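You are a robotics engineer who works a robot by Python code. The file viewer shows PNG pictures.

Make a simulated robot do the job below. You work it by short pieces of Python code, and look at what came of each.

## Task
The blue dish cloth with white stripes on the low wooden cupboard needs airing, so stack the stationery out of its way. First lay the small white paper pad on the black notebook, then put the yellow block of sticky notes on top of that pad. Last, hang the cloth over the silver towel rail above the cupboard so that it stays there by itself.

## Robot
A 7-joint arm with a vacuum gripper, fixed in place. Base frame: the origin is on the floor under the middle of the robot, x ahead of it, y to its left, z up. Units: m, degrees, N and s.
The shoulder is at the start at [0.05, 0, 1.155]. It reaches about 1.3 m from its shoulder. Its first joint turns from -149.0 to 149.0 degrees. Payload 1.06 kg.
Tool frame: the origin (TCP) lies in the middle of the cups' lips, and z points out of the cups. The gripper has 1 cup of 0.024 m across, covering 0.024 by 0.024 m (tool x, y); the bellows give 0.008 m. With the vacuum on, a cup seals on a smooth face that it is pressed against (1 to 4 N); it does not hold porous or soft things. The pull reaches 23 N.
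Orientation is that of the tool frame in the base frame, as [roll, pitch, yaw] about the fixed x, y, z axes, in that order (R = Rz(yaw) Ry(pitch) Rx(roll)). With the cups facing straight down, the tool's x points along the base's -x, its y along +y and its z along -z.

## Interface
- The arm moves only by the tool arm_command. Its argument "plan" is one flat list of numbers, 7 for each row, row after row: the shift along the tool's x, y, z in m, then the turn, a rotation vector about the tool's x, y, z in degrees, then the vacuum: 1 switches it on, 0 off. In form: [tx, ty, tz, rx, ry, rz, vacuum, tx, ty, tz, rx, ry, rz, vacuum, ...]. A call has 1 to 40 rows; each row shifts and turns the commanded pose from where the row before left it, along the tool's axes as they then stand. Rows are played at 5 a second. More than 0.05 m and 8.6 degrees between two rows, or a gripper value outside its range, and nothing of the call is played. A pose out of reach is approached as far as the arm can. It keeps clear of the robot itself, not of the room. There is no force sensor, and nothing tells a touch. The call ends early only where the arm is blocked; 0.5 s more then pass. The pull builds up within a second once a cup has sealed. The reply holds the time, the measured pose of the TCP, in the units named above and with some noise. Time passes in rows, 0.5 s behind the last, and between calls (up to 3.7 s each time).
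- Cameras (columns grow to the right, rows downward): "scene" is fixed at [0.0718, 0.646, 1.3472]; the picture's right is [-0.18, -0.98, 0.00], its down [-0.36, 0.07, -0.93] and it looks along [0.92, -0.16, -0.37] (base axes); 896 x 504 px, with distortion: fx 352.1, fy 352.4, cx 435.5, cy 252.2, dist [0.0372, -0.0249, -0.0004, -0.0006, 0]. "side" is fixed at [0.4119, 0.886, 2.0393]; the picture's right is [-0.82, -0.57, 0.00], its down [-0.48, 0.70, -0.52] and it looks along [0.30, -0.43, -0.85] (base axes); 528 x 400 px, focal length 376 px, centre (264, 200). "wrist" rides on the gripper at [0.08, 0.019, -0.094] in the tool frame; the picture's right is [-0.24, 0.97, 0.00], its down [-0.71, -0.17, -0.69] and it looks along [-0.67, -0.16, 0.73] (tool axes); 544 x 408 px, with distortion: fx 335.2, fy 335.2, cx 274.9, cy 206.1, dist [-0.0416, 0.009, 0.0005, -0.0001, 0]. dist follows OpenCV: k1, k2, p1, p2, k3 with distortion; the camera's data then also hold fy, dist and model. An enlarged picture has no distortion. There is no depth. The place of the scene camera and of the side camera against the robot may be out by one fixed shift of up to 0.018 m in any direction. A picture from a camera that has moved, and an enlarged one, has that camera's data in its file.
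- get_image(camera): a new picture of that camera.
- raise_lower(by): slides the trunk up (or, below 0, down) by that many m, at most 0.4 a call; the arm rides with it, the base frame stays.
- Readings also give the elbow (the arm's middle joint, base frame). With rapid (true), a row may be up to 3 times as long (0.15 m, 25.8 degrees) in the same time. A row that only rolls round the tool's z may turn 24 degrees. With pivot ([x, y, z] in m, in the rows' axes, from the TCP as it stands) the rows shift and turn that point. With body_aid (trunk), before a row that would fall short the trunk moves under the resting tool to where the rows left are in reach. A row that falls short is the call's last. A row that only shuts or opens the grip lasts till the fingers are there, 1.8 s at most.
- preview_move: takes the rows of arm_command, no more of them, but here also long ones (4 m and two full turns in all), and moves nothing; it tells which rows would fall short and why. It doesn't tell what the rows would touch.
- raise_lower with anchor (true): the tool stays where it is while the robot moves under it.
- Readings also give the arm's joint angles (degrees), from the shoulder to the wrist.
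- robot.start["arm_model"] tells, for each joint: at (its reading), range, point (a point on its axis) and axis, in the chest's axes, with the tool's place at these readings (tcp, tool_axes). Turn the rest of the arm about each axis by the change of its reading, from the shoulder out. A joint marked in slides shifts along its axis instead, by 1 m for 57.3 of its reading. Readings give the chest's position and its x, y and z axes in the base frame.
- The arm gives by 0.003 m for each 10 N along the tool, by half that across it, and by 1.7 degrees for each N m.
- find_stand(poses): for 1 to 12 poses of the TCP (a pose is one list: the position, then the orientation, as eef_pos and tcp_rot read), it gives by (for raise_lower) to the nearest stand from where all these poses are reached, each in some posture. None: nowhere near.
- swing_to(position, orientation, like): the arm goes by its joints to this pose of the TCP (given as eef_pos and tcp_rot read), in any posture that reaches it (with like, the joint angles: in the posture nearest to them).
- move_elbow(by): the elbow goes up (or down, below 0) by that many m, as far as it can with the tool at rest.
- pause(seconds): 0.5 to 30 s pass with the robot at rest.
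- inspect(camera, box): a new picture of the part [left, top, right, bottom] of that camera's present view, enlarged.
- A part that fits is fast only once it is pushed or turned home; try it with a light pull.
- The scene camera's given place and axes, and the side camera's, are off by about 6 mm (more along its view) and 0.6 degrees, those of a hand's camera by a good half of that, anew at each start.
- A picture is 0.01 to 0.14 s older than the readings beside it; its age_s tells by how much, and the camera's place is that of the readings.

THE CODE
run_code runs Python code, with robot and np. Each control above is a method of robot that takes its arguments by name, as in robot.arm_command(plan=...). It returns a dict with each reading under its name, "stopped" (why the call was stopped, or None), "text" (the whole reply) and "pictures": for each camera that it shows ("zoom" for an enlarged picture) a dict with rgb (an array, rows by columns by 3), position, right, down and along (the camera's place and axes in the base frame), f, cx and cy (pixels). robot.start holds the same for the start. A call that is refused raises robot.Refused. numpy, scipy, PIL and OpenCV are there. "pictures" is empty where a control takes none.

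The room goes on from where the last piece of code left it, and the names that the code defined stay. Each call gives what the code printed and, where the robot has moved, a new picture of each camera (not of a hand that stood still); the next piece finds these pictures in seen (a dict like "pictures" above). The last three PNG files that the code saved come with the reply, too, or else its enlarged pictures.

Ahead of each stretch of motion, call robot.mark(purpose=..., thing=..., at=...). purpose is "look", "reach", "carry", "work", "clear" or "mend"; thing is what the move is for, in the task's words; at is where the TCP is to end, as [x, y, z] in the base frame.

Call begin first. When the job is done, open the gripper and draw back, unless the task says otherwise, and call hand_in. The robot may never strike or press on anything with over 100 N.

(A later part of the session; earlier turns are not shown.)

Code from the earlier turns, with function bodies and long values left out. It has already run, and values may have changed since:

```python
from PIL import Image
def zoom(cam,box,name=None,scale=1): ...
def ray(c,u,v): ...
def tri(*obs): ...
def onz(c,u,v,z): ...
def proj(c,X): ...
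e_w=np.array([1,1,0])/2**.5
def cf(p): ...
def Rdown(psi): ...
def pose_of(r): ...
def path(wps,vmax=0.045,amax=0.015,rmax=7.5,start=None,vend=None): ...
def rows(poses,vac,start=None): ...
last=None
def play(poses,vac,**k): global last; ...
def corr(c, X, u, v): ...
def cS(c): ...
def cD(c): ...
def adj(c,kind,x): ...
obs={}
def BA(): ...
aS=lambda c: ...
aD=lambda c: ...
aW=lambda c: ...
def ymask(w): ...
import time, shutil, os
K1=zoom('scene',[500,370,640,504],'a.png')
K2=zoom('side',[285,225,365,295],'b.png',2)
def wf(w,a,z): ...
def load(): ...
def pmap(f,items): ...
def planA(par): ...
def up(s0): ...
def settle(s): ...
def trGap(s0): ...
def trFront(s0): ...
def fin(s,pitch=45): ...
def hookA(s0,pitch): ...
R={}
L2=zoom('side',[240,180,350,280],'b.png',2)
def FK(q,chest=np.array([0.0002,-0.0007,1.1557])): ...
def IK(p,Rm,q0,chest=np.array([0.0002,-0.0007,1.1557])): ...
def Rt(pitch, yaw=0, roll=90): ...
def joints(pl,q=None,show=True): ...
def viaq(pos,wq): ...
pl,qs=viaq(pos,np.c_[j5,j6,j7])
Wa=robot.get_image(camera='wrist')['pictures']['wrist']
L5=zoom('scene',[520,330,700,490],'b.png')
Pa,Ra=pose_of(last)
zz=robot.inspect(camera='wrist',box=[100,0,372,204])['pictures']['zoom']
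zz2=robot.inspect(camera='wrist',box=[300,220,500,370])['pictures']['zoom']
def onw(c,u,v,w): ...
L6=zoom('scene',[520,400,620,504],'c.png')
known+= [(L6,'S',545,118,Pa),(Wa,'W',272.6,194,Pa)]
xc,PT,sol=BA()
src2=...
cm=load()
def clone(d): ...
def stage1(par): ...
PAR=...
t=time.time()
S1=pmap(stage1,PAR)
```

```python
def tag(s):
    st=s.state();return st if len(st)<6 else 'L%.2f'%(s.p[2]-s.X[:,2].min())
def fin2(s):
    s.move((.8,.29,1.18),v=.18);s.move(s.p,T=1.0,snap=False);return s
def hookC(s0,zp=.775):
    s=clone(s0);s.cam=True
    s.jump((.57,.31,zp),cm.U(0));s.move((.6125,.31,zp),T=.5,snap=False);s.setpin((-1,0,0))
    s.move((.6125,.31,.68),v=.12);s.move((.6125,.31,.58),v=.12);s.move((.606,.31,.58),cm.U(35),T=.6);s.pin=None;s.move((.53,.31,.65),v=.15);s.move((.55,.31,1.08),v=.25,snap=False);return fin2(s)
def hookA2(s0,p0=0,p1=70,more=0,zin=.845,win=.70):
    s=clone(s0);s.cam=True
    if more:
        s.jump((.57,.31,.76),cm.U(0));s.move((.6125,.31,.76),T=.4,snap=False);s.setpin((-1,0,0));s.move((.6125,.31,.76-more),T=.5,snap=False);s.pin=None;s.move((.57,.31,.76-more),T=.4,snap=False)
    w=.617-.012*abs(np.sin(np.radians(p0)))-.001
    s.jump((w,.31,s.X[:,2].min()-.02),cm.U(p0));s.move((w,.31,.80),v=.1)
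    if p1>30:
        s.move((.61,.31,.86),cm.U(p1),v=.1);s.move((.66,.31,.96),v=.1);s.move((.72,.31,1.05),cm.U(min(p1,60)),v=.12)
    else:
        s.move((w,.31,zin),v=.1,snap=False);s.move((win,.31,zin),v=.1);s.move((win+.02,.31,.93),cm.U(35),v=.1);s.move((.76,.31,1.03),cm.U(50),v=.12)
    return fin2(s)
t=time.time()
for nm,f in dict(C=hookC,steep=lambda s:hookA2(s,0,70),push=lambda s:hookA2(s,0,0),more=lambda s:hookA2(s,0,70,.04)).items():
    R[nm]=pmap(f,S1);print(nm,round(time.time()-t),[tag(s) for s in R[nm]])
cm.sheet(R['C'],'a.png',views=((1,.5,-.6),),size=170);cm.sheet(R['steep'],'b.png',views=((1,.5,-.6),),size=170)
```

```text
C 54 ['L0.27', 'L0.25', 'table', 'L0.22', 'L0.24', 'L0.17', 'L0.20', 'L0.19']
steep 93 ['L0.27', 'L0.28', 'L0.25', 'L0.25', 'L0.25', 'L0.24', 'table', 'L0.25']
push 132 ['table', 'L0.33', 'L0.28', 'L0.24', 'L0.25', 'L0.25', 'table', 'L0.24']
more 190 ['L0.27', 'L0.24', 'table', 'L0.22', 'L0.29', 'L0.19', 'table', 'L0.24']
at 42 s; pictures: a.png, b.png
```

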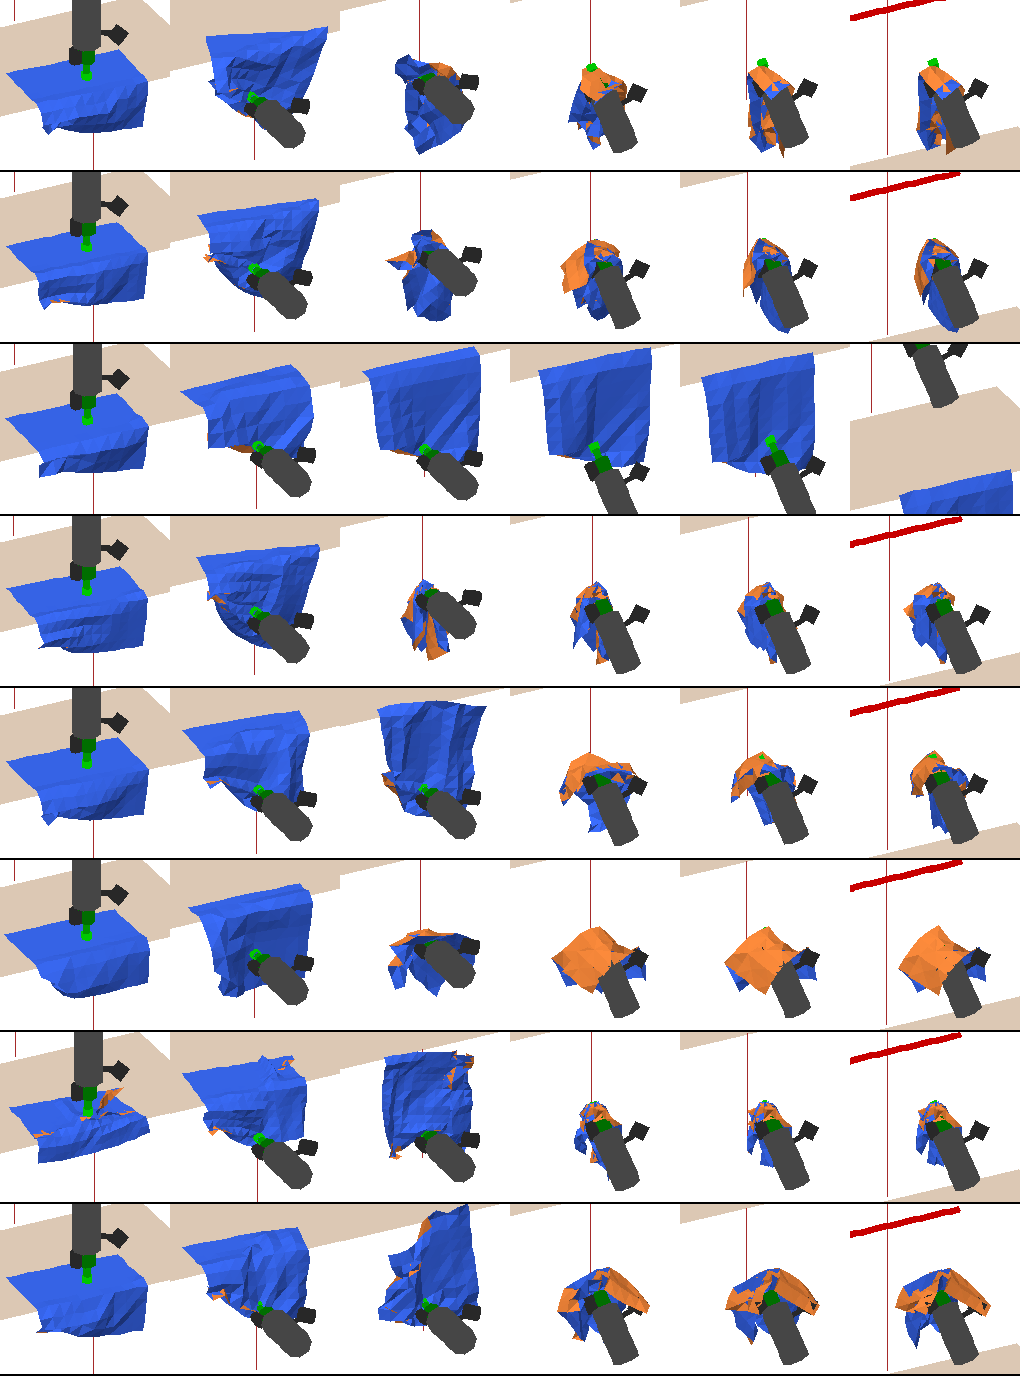

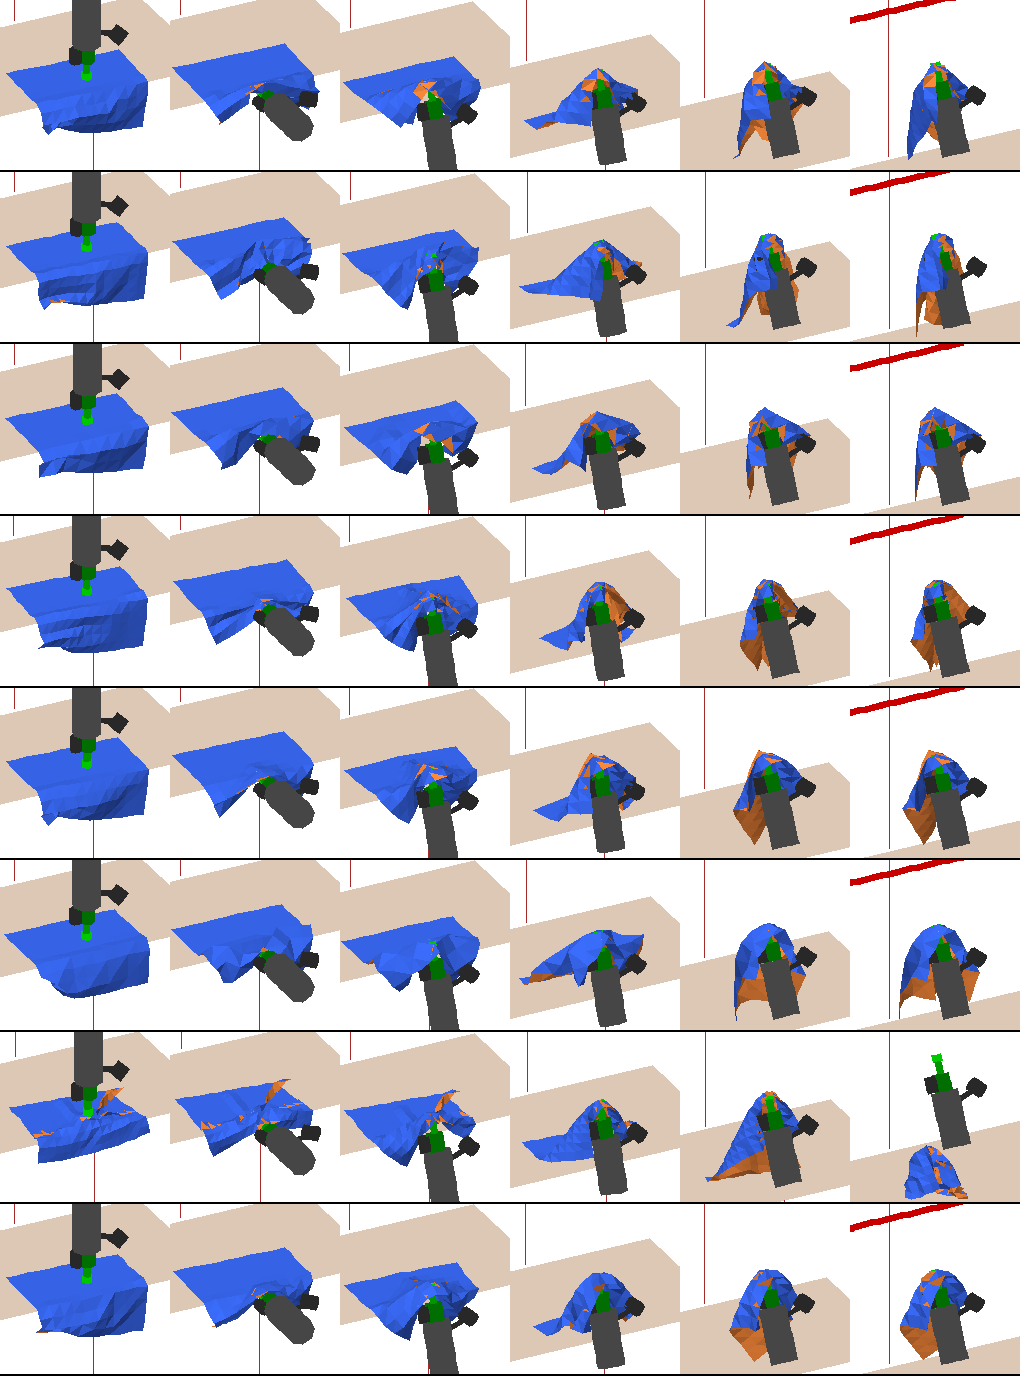

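```python
def wview(name='a.png',g=2.0):
    w=robot.get_image(camera='wrist')['pictures']['wrist']
    Image.fromarray(np.rot90(w['rgb'],-1)).resize((714,952),Image.BICUBIC).point(lambda v:min(255,int(v*g))).save(name);return w
robot.mark(purpose='reach',thing='blue dish cloth',at=[float(v) for v in wf(0.615,0.31,0.68)])
pl=path([(wf(0.60,0.31,0.673),Rt(0)),(wf(0.6148,0.31,0.68),Rt(0))],vmax=0.02,amax=0.008,vend=0.003)
r=play(pl,0);print(cf(last['eef_pos']))
Wb=wview()
zz=robot.inspect(camera='wrist',box=[200,130,340,235])['pictures']['zoom']
Image.fromarray(np.rot90(zz['rgb'],-1)).resize((714,952),Image.BICUBIC).point(lambda v:min(255,int(v*3))).save('b.png')
L7=zoom('scene',[520,370,640,470],'c.png')
```

```text
n 5 stopped None pos [0.6551 0.2166 0.6795] err [ 0.0012  0.0011 -0.0005] ang 0.14 joints [-9.7, 45.0, 5.9, 5.0, -45.1, 54.6, -59.8] chest [0.0002, -0.0006, 1.1557]
[0.6164 0.3101 0.6795]
at 43 s; pictures: scene, wrist, side, a.png, b.png, c.png
```

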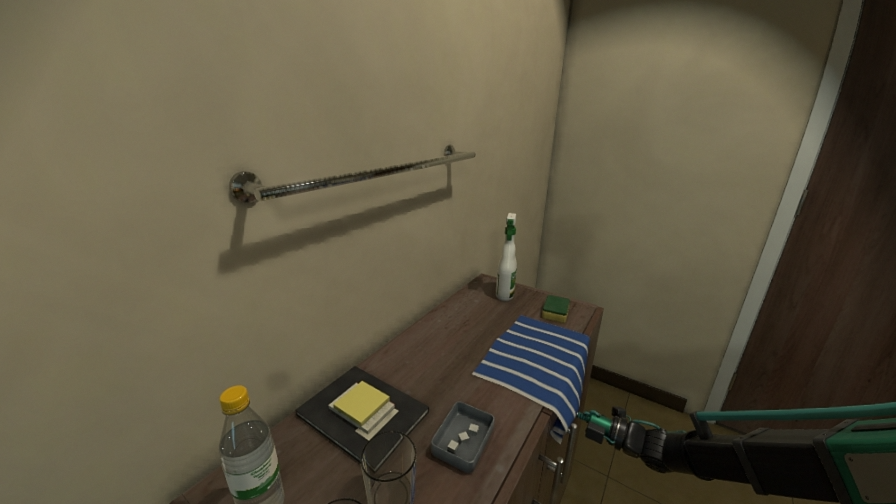

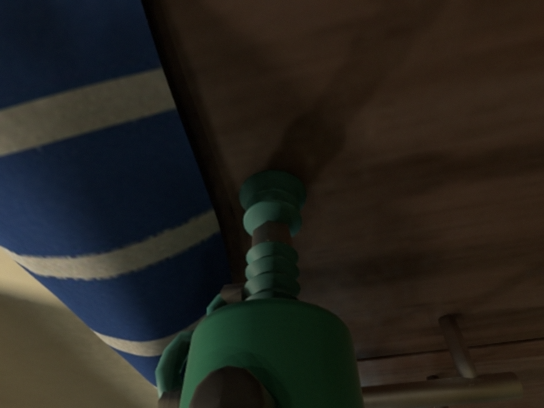

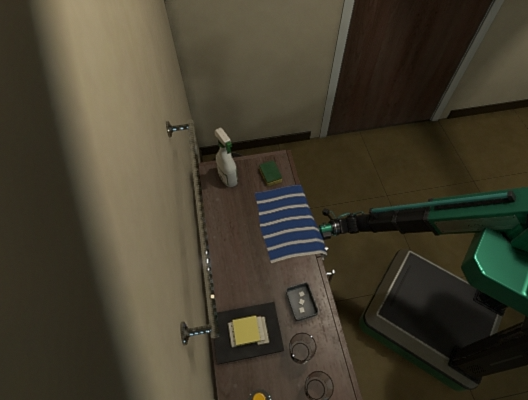

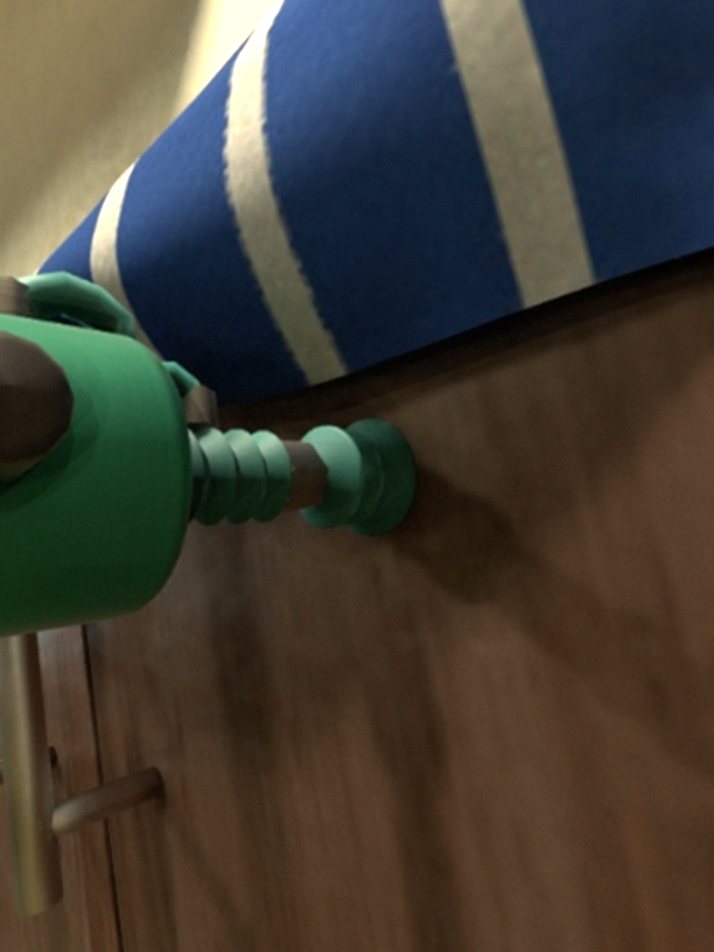

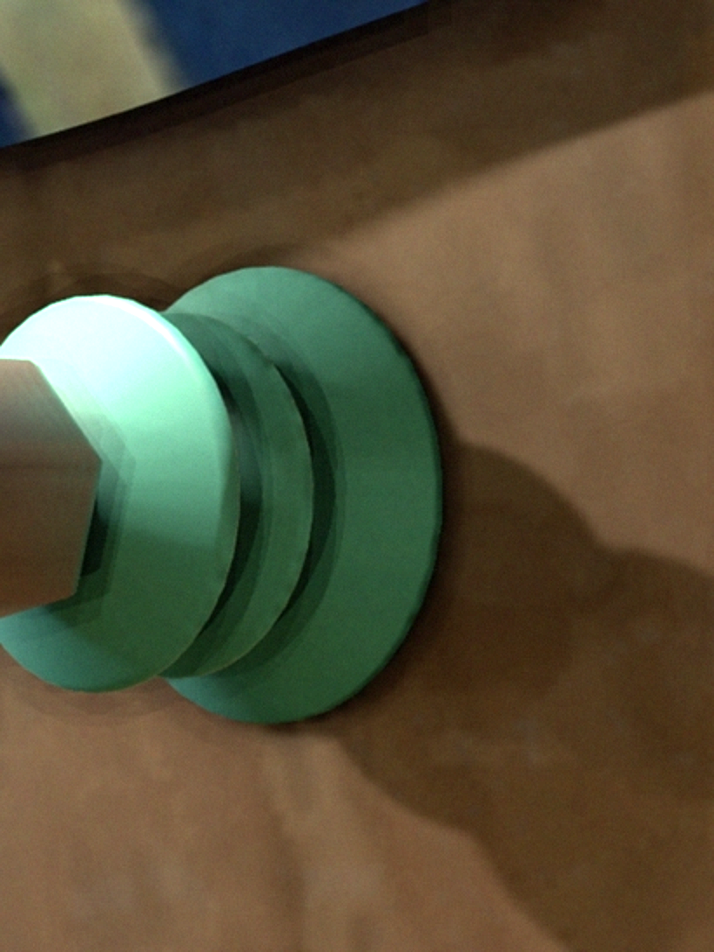

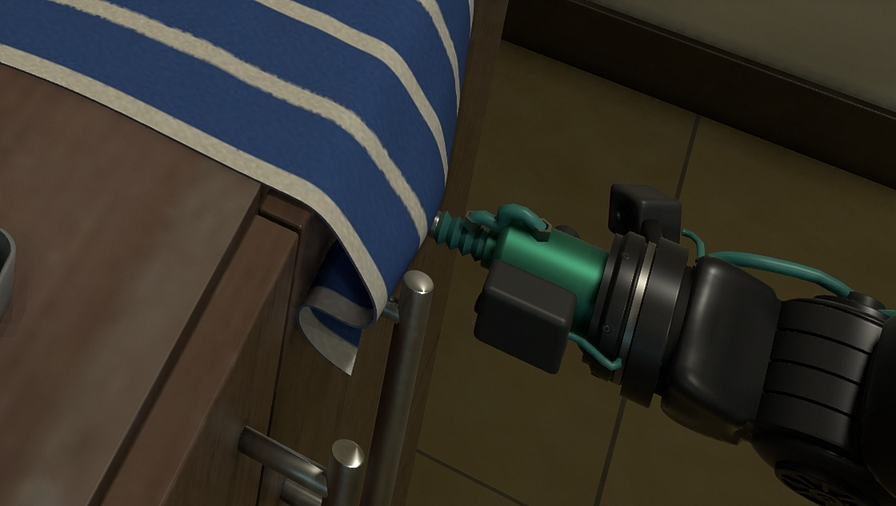

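```python
robot.mark(purpose='work',thing='blue dish cloth',at=[float(v) for v in wf(0.6148,0.31,0.75)])
pl=path([(wf(0.6148,0.31,0.75),Rt(0))],vmax=0.012,amax=0.005)
r=play(pl,0);print(cf(last['eef_pos']))
Wb=wview()
L7=zoom('scene',[520,350,640,460],'b.png')
L8=zoom('side',[270,180,370,275],'c.png',2)
```

```text
n 8 stopped None pos [0.6541 0.2167 0.7489] err [ 0.0002  0.0012 -0.0011] ang 0.36 joints [-9.7, 49.5, 4.6, 3.6, -47.5, 51.5, -55.7] chest [0.0002, -0.0006, 1.1557]
[0.6157 0.3093 0.7489]
at 45 s; pictures: scene, wrist, side, a.png, b.png, c.png
```

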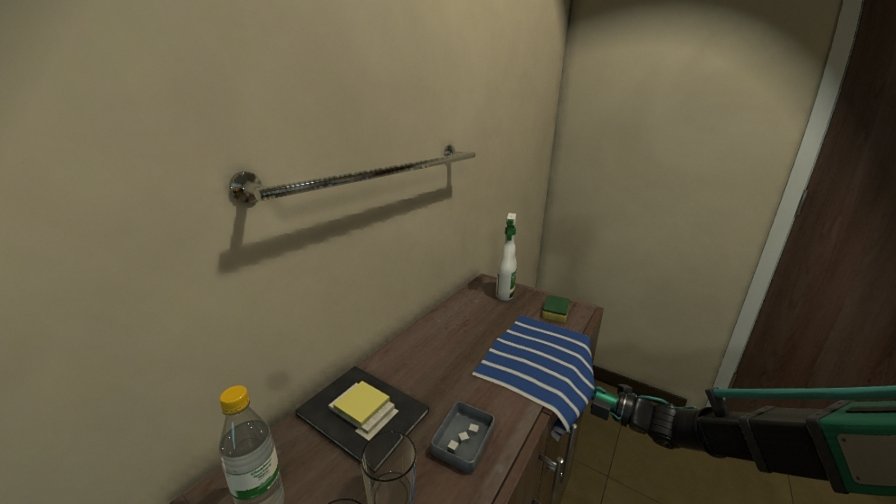

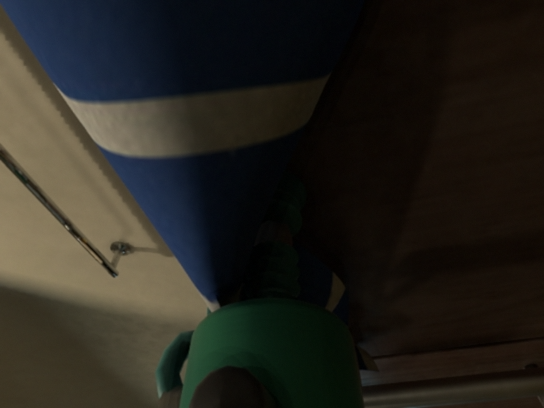

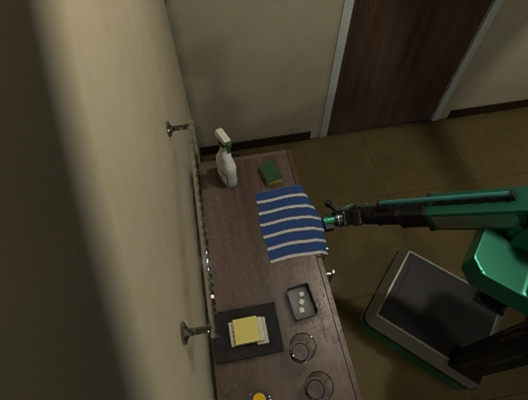

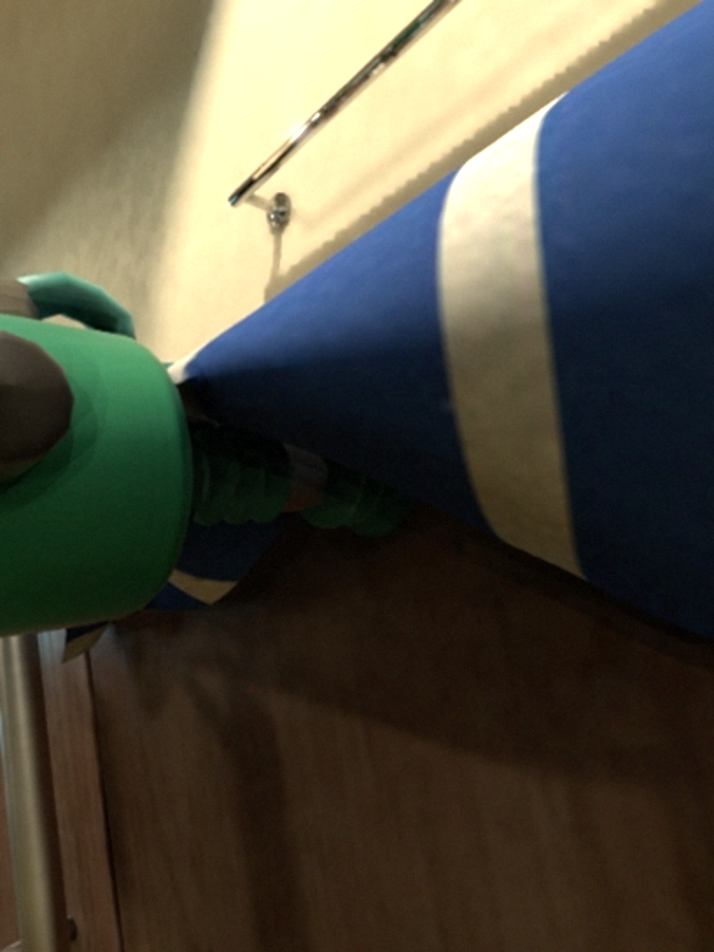

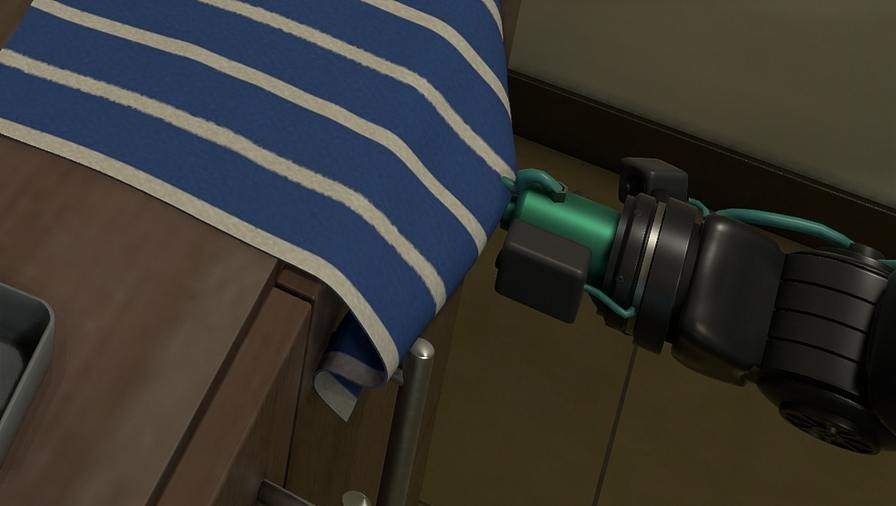

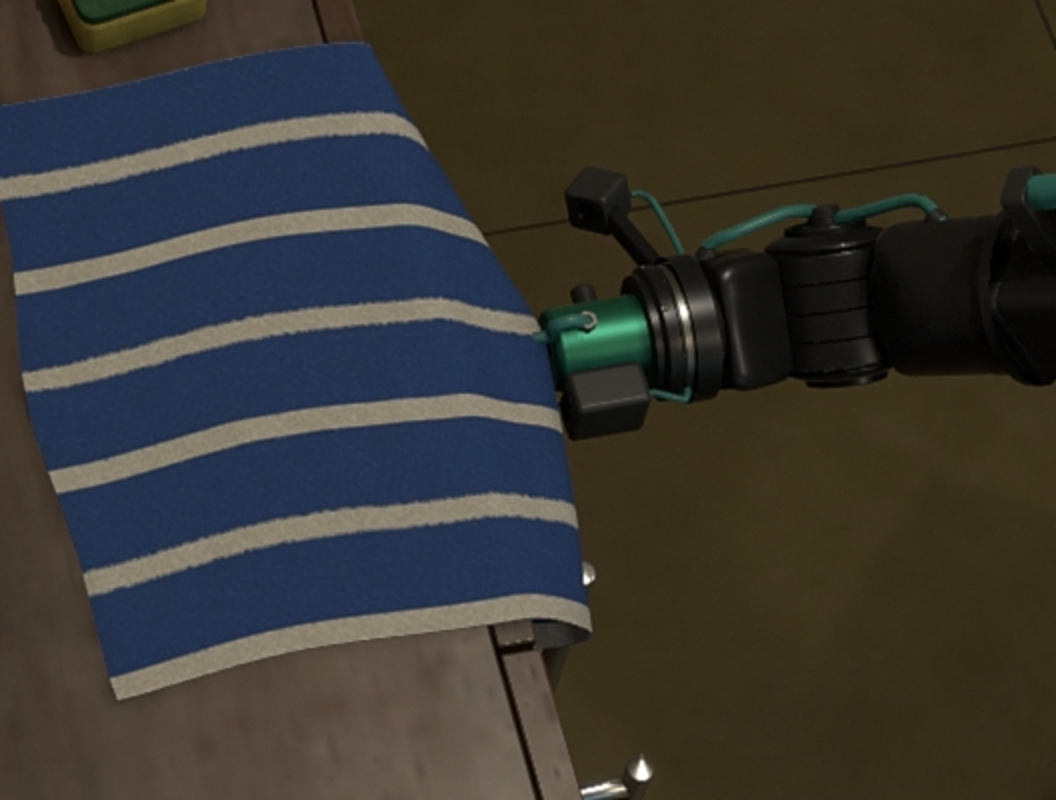

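```python
PAR2=[]
rg=np.random.default_rng(5)
for i in range(18):
    PAR2.append(dict(N=int(rg.choice([10,11,11,12,13])),lb=float(rg.uniform(.007,.016)),mu=float(rg.uniform(.5,.8)),mut=float(rg.uniform(.7,1.2)),mur=float(rg.uniform(.4,.8)),seed=2*i+int(i%4!=0),selfc=bool(i%3!=0),ke=float(rg.choice([6e5,2e5,1e5]))))
def caught(par):
    s=stage1(par);s.cam=bool(par['seed']%5<3);s.zl=s.X[np.abs(s.uv[:,1]-.15)<.03,2].min()
    s.jump((.616,.31,s.zl-.02),cm.U(0));s.move((.616,.31,.75),v=.08);return s
t=time.time();S2=pmap(caught,PAR2);print(time.time()-t,[round(s.zl,3) for s in S2])
S2=[s for s in S2 if s.zl<.725];print(len(S2))
def run(s0,wps):
    s=clone(s0);s.snaps=[]
    for w,z,p in wps:s.move((w,.31,z),cm.U(p),v=.12)
    s.move(s.p,T=1.2,snap=False);return s
VAR={'steep60':[(.616,.80,0),(.61,.86,60),(.66,.96,60),(.74,1.05,60),(.8,1.18,60)],
'steep80':[(.616,.80,0),(.59,.86,65),(.60,.95,80),(.66,1.03,80),(.76,1.18,80)],
'early':[(.607,.78,45),(.605,.84,60),(.66,.94,55),(.74,1.05,60),(.8,1.18,60)]}
for nm,w in VAR.items():
    R[nm]=pmap(lambda s:run(s,w),S2);print(nm,round(time.time()-t),[tag(s) for s in R[nm]])
```

```text
45.24103760719299 [np.float64(0.692), np.float64(0.704), np.float64(0.71), np.float64(0.695), np.float64(0.713), np.float64(0.706), np.float64(0.7), np.float64(0.709), np.float64(0.704), np.float64(0.704), np.float64(0.693), np.float64(0.702), np.float64(0.687), np.float64(0.706), np.float64(0.704), np.float64(0.707), np.float64(0.695), np.float64(0.697)]
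18
steep60 115 ['L0.34', 'L0.23', 'L0.26', 'L0.30', 'L0.29', 'L0.28', 'L0.29', 'L0.27', 'L0.24', 'L0.24', 'L0.23', 'L0.25', 'L0.26', 'L0.27', 'L0.27', 'L0.27', 'L0.25', 'L0.26']
steep80 196 ['L0.26', 'L0.23', 'L0.25', 'L0.32', 'L0.28', 'L0.27', 'L0.29', 'L0.26', 'L0.24', 'L0.24', 'L0.21', 'L0.25', 'L0.26', 'L0.26', 'L0.25', 'L0.27', 'L0.24', 'L0.25']
early 273 ['L0.26', 'L0.24', 'L0.26', 'L0.30', 'L0.26', 'L0.27', 'L0.29', 'L0.24', 'L0.25', 'L0.26', 'table', 'L0.30', 'L0.28', 'L0.27', 'L0.27', 'L0.27', 'L0.25', 'table']
at 45 s; pictures: none, as the robot has not moved
```

```python
def clear(pl):
    out=[]
    for p,Rm in pl:
        sph=[((0,0,-s_),.022) for s_ in(.06,.08)]+[((0,0,-s_),.04) for s_ in(.115,.15,.193)]+[((.088,.021,-.102),.022),((-.032,0,-.058),.018),((-.032,0,-.08),.018)]
        m=[9,9,9]
        for o,rad in sph:
            w,a,z=cf(p+Rm@np.array(o))
            m[0]=min(m[0],np.hypot(max(.617-w,0),max(z-.801,0))-rad);m[1]=min(m[1],1.048-w-rad);m[2]=min(m[2],np.hypot(w-.982,z-1.2435)-rad-.008)
        out.append(m)
    return np.min(out,0)
pl=path([(wf(0.6140,0.31,0.795),Rt(2)),(wf(0.607,0.31,0.83),Rt(32)),(wf(0.607,0.31,0.865),Rt(60))],vmax=0.016,amax=0.006,rmax=6)
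print(len(pl),clear(pl),joints(pl,show=False)[-1])
pv=robot.preview_move(plan=rows(pl,0))['text'];print(pv)
if 'every row' in pv:
    robot.mark(purpose='work',thing='blue dish cloth',at=[float(v) for v in pl[-1][0]])
    r=play(pl,0)
    Wb=wview()
    L7=zoom('scene',[470,290,670,460],'b.png')
    L8=zoom('side',[245,170,375,280],'c.png',2)
```

```text
15 [0.0198 0.449  0.561 ] [-15.0399  50.1626   7.2652   6.1889 -14.8404 102.8366 -66.8392]
every row is in reach
n 15 stopped None pos [0.6479 0.2116 0.8645] err [-0.0005  0.0016 -0.0005] ang 0.2 joints [-15.1, 50.2, 7.1, 6.3, -14.7, 102.6, -67.0] chest [0.0002, -0.0006, 1.1557]
at 49 s; pictures: scene, wrist, side, a.png, b.png, c.png
```

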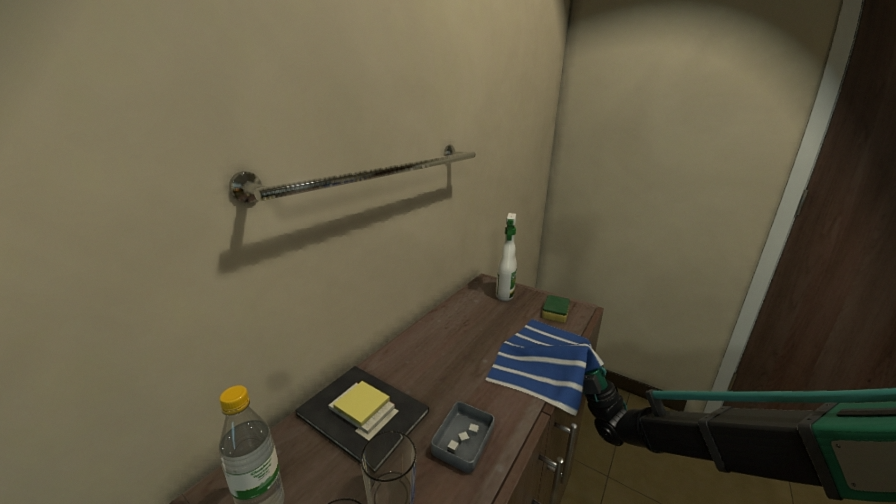

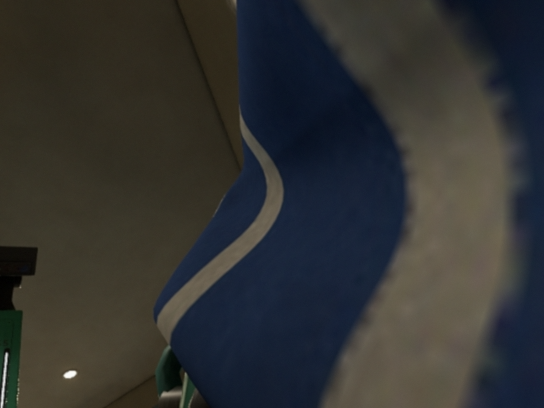

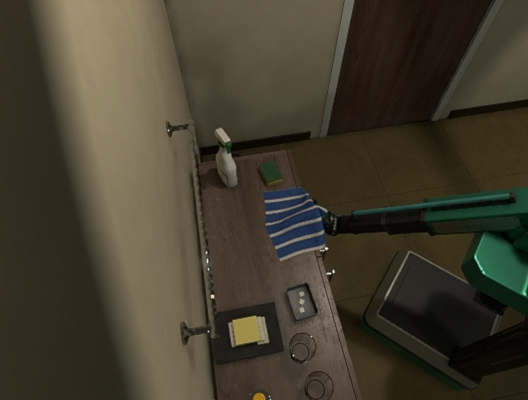

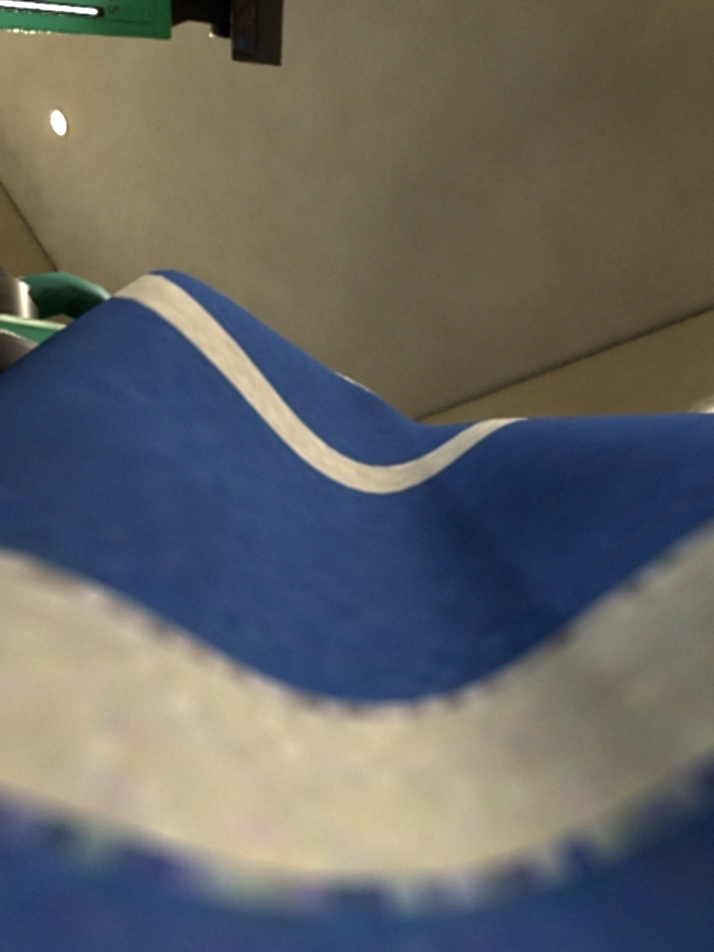

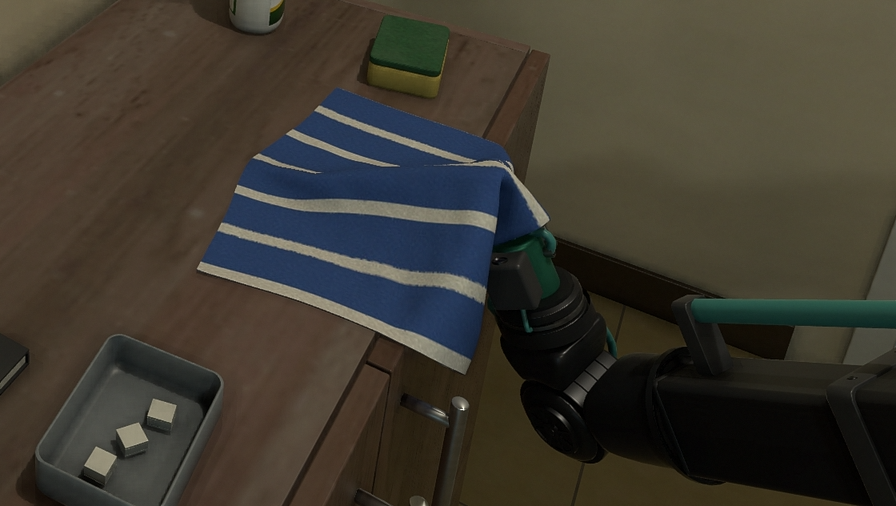

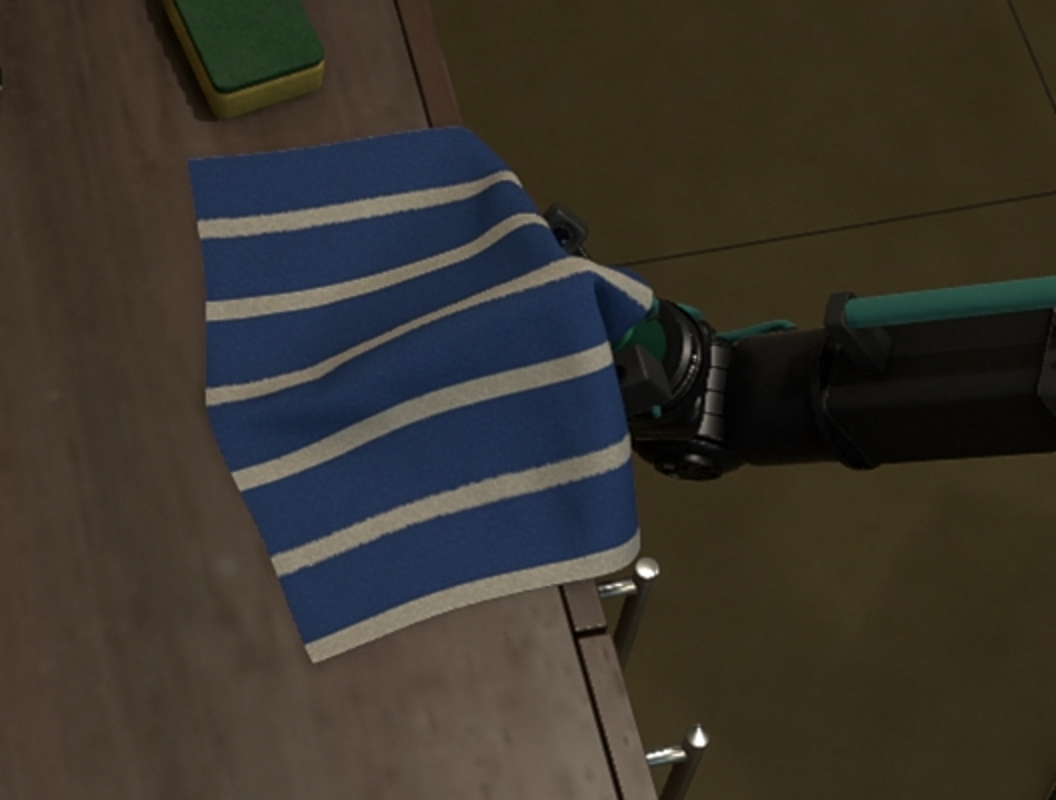

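```python
pl=path([(wf(0.622,0.31,0.925),Rt(60)),(wf(0.675,0.31,0.995),Rt(62)),(wf(0.76,0.305,1.09),Rt(62))],vmax=0.02,amax=0.005,rmax=6)
print(len(pl),clear(pl),joints(pl,show=False)[-1])
pv=robot.preview_move(plan=rows(pl,0))['text'];print(pv)
if 'every row' in pv and clear(pl)[0]>0.004:
    robot.mark(purpose='carry',thing='blue dish cloth',at=[float(v) for v in pl[-1][0]])
    r=play(pl,0)
    L7=zoom('scene',[420,200,680,430],'b.png')
    L8=zoom('side',[215,150,365,280],'c.png',2)
```

```text
17 [0.0005 0.2942 0.2944] [-22.0153  71.0823   7.6876   6.5487 -10.6462  82.9589 -68.1469]
every row is in reach
at 49 s; pictures: scene, wrist, side
```

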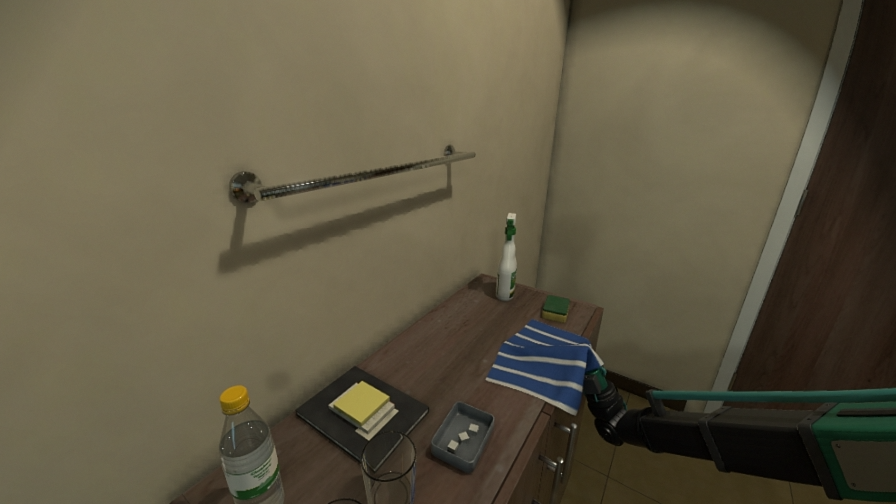

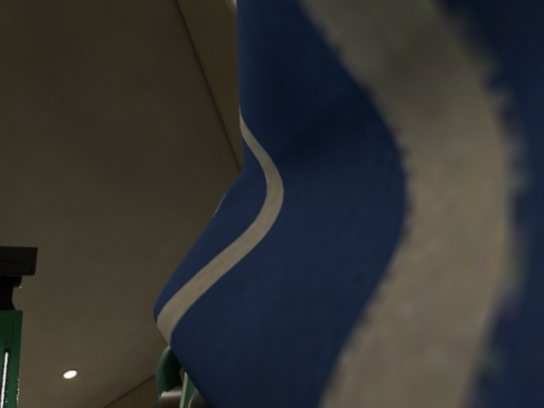

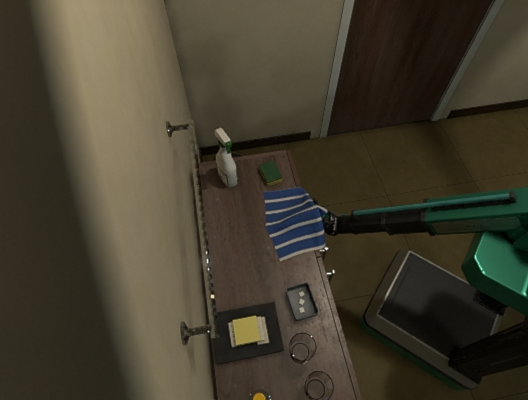

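```python
pl=path([(wf(0.620,0.31,0.925),Rt(59)),(wf(0.668,0.31,1.0),Rt(58)),(wf(0.76,0.305,1.09),Rt(60))],vmax=0.02,amax=0.005,rmax=6)
print(len(pl),clear(pl),joints(pl,show=False)[-1])
if clear(pl)[0]>0.008:
    robot.mark(purpose='carry',thing='blue dish cloth',at=[float(v) for v in pl[-1][0]])
    r=play(pl,0)
    L7=zoom('scene',[420,200,680,430],'b.png')
    L8=zoom('side',[215,150,365,280],'c.png',2)
```

```text
18 [0.0152 0.296  0.2951] [-21.8225  71.1878   7.4962   6.3857 -11.4934  81.0361 -67.8403]
n 18 stopped None pos [0.7533 0.3221 1.0916] err [0.0002 0.0004 0.0016] ang 0.28 joints [-21.8, 71.3, 7.3, 6.5, -11.7, 80.7, -67.9] chest [0.0002, -0.0006, 1.1557]
at 53 s; pictures: scene, wrist, side, b.png, c.png
```

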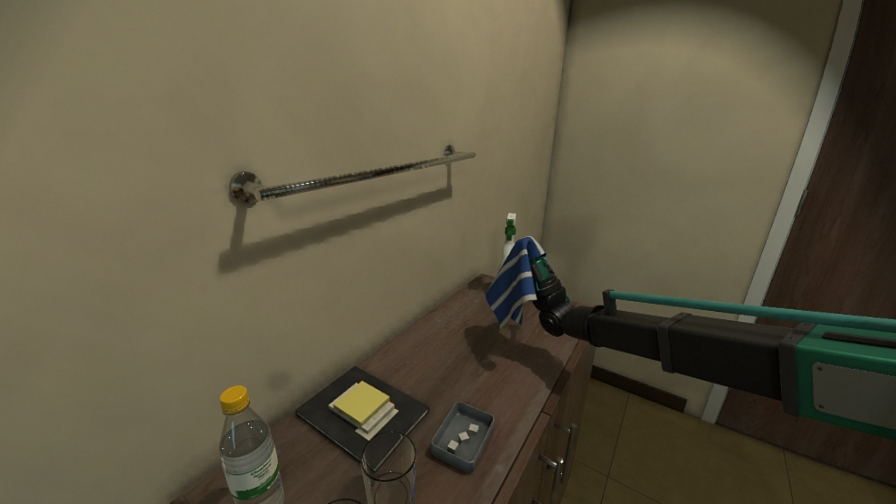

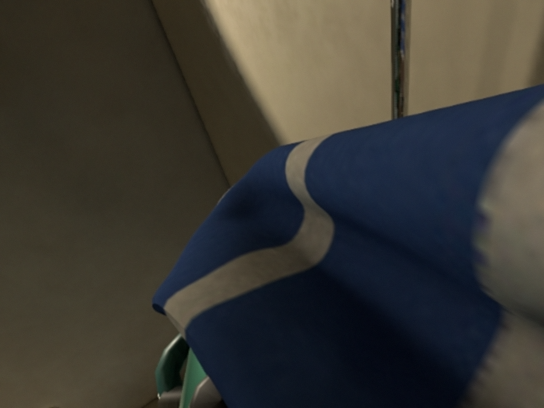

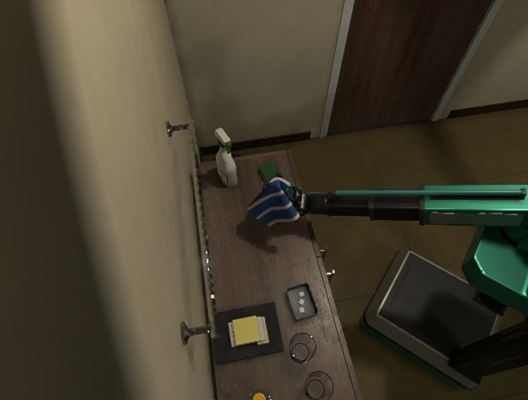

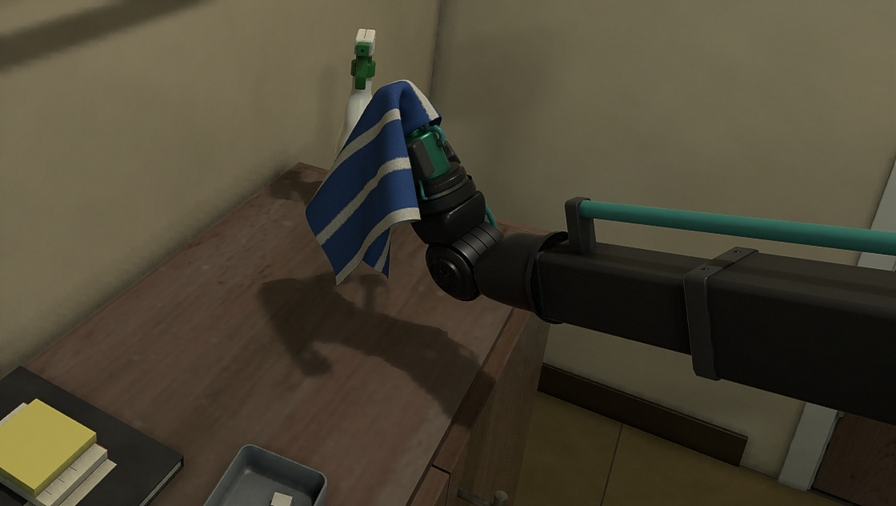

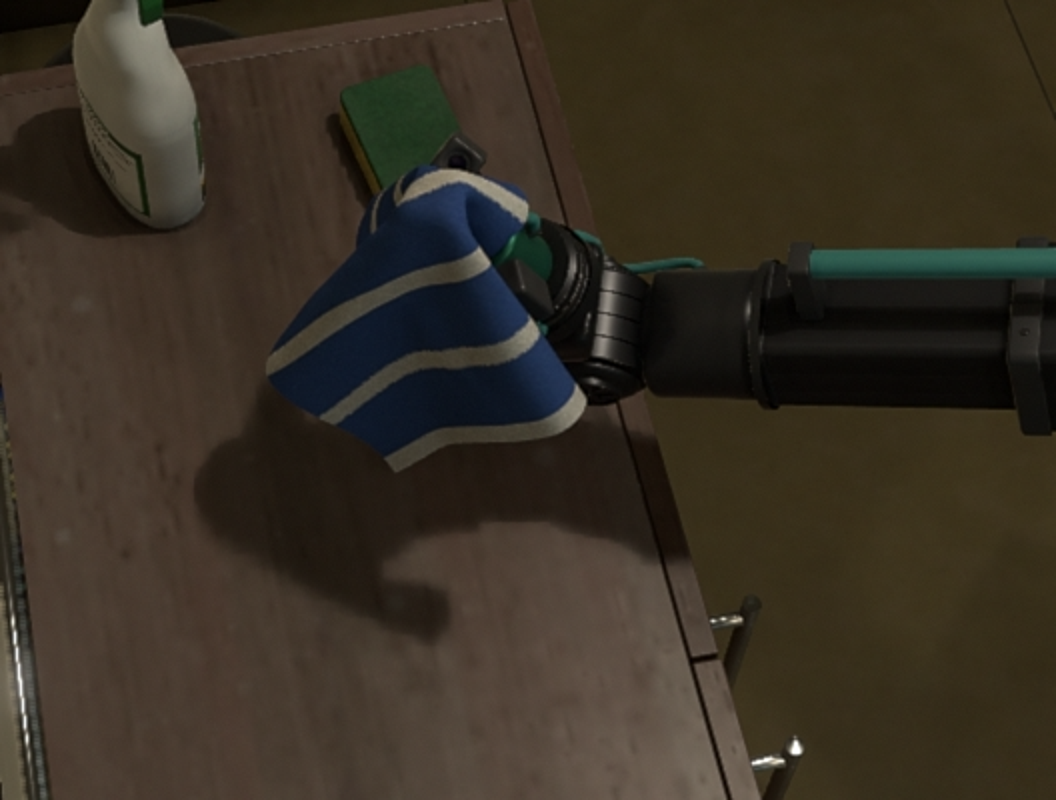

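```python
N1=zoom('scene',[470,225,590,340],'a.png');N2=zoom('side',[238,165,322,235],'b.png',2)
for n,a,b in [('lowcorner',(337,285),(394,471)),('farmid',(306,210),(267,372)),('foldleft',(419,214),(586,400)),('foldback',(441,120),(528,210))]:
    X,e=tri((aS(L7),*a),(aD(L8),b[0]/2,b[1]/2));print(n,cf(X),e)
print(cf(last['eef_pos']))
H0=[s for s in R['steep60'] if s.p[2]-s.X[:,2].min()<.285];print(len(H0))
for s in H0:s.snaps=[(s.X.copy(),s.p.copy(),s.u.copy(),s.roll)]
tiles=[np.vstack([np.array(cm.draw(s,s.snaps[0],v,190,480)) for v in((0.02,1,-.05),(.3,.8,-.45))]) for s in H0[:14]]
Image.fromarray(np.vstack([np.hstack(tiles[:7]),np.hstack(tiles[7:14])])).save('c.png')
```

```text
lowcorner [0.7875 0.2683 0.8661] [0.0015019099441062676, 0.001501909944106304]
farmid [0.8521 0.3161 0.9175] [0.0026751697788063443, 0.002675169778806367]
foldleft [0.6952 0.2203 1.0044] [0.0004785389571097925, 0.00047853895710958286]
foldback [0.7104 0.3016 1.0666] [0.0011881792418478227, 0.0011881792418479281]
[0.7604 0.3049 1.0916]
14
at 53 s; pictures: a.png, b.png, c.png
```

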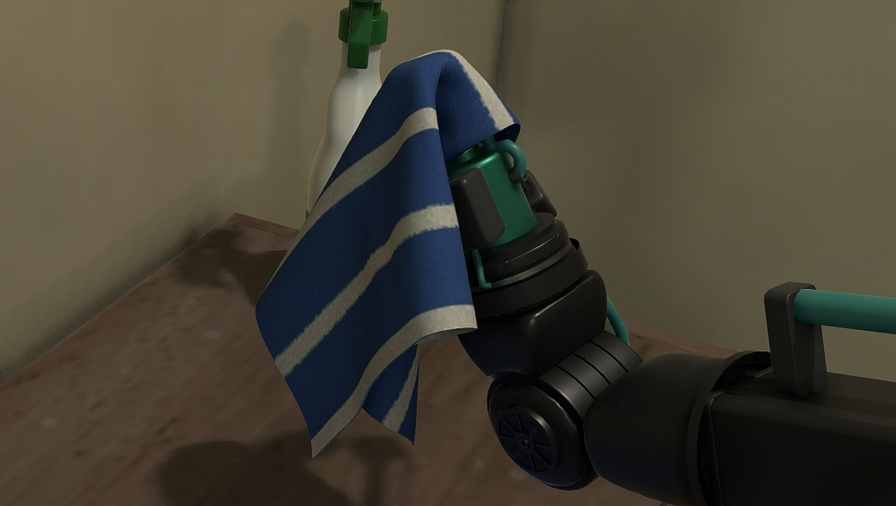

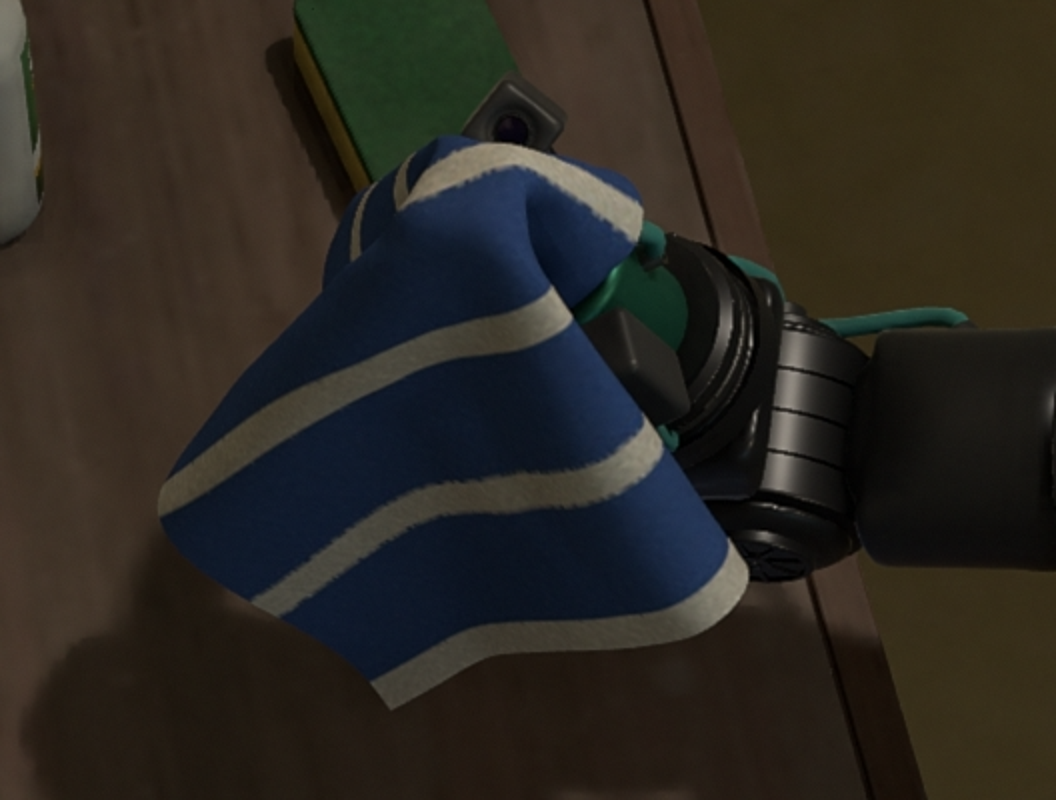

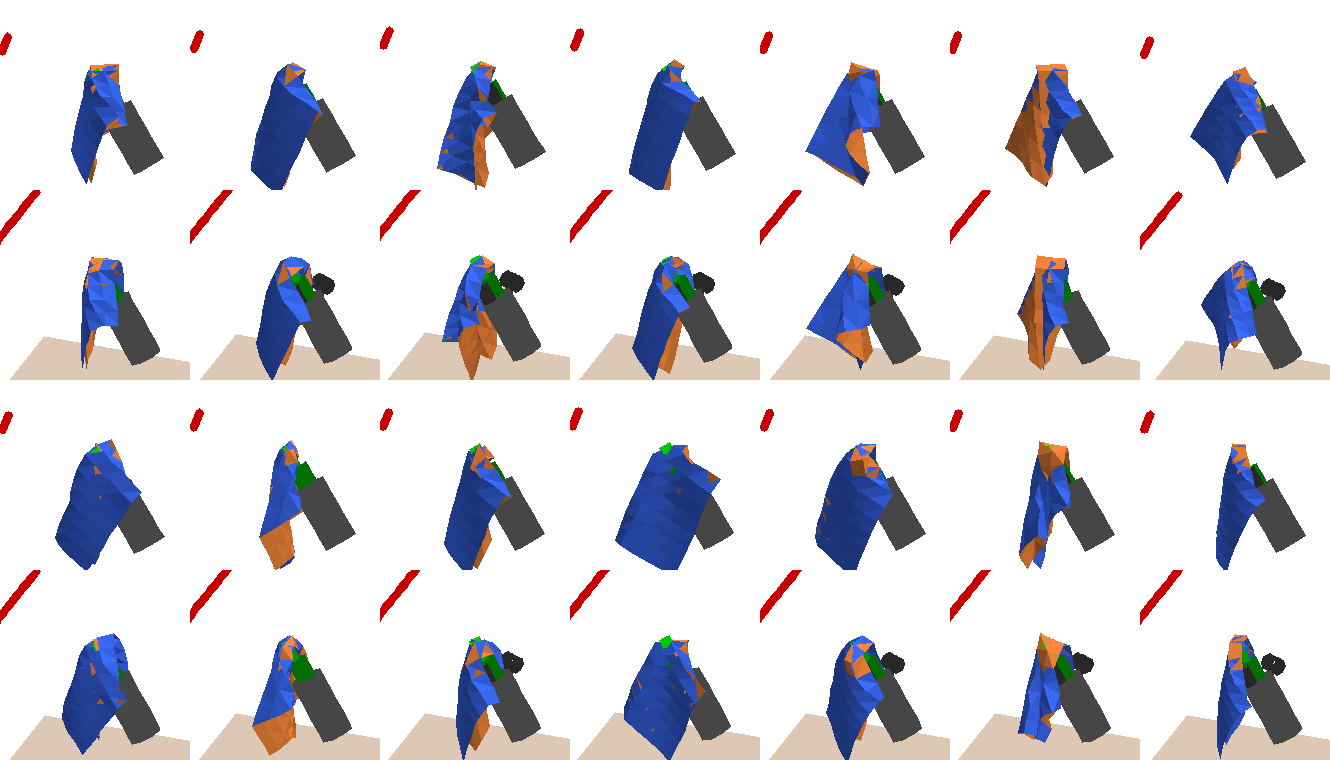

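```python
PAR3=[]
rg=np.random.default_rng(8)
for i in range(12):
    PAR3.append(dict(N=int(rg.choice([10,11,12,13])),lb=float(rg.uniform(.013,.02)),mu=float(rg.uniform(.5,.8)),mut=float(rg.uniform(.7,1.3)),mur=float(rg.uniform(.35,.8)),seed=100+2*i+int(i%4!=0),selfc=bool(i%4!=1),ke=float(rg.choice([6e5,2e5,1e5]))))
def full(par):
    s=caught(par);return run(s,VAR['steep60'])
t=time.time();H1_=pmap(full,PAR3);print([tag(s) for s in H1_])
HH=[s for s in H0+H1_ if s.state().startswith('air') and s.p[2]-s.X[:,2].min()<.255];print(len(HH))
def over(s0):
    s=clone(s0);s.snaps=[];s.move((.83,.22,1.45),v=.25,snap=False);s.move((.93,.2,1.515),v=.15,snap=False);return s
HO=pmap(over,HH);print(time.time()-t,[tag(s) for s in HO])
```

```text
['L0.21', 'L0.25', 'L0.24', 'L0.27', 'L0.24', 'L0.26', 'L0.24', 'L0.26', 'L0.26', 'L0.24', 'L0.25', 'L0.30']
13
90.82910537719727 ['L0.23', 'L0.24', 'L0.24', 'L0.22', 'L0.25', 'L0.25', 'L0.21', 'L0.25', 'L0.25', 'L0.24', 'L0.25', 'L0.24', 'L0.25']
at 53 s; pictures: none, as the robot has not moved
```

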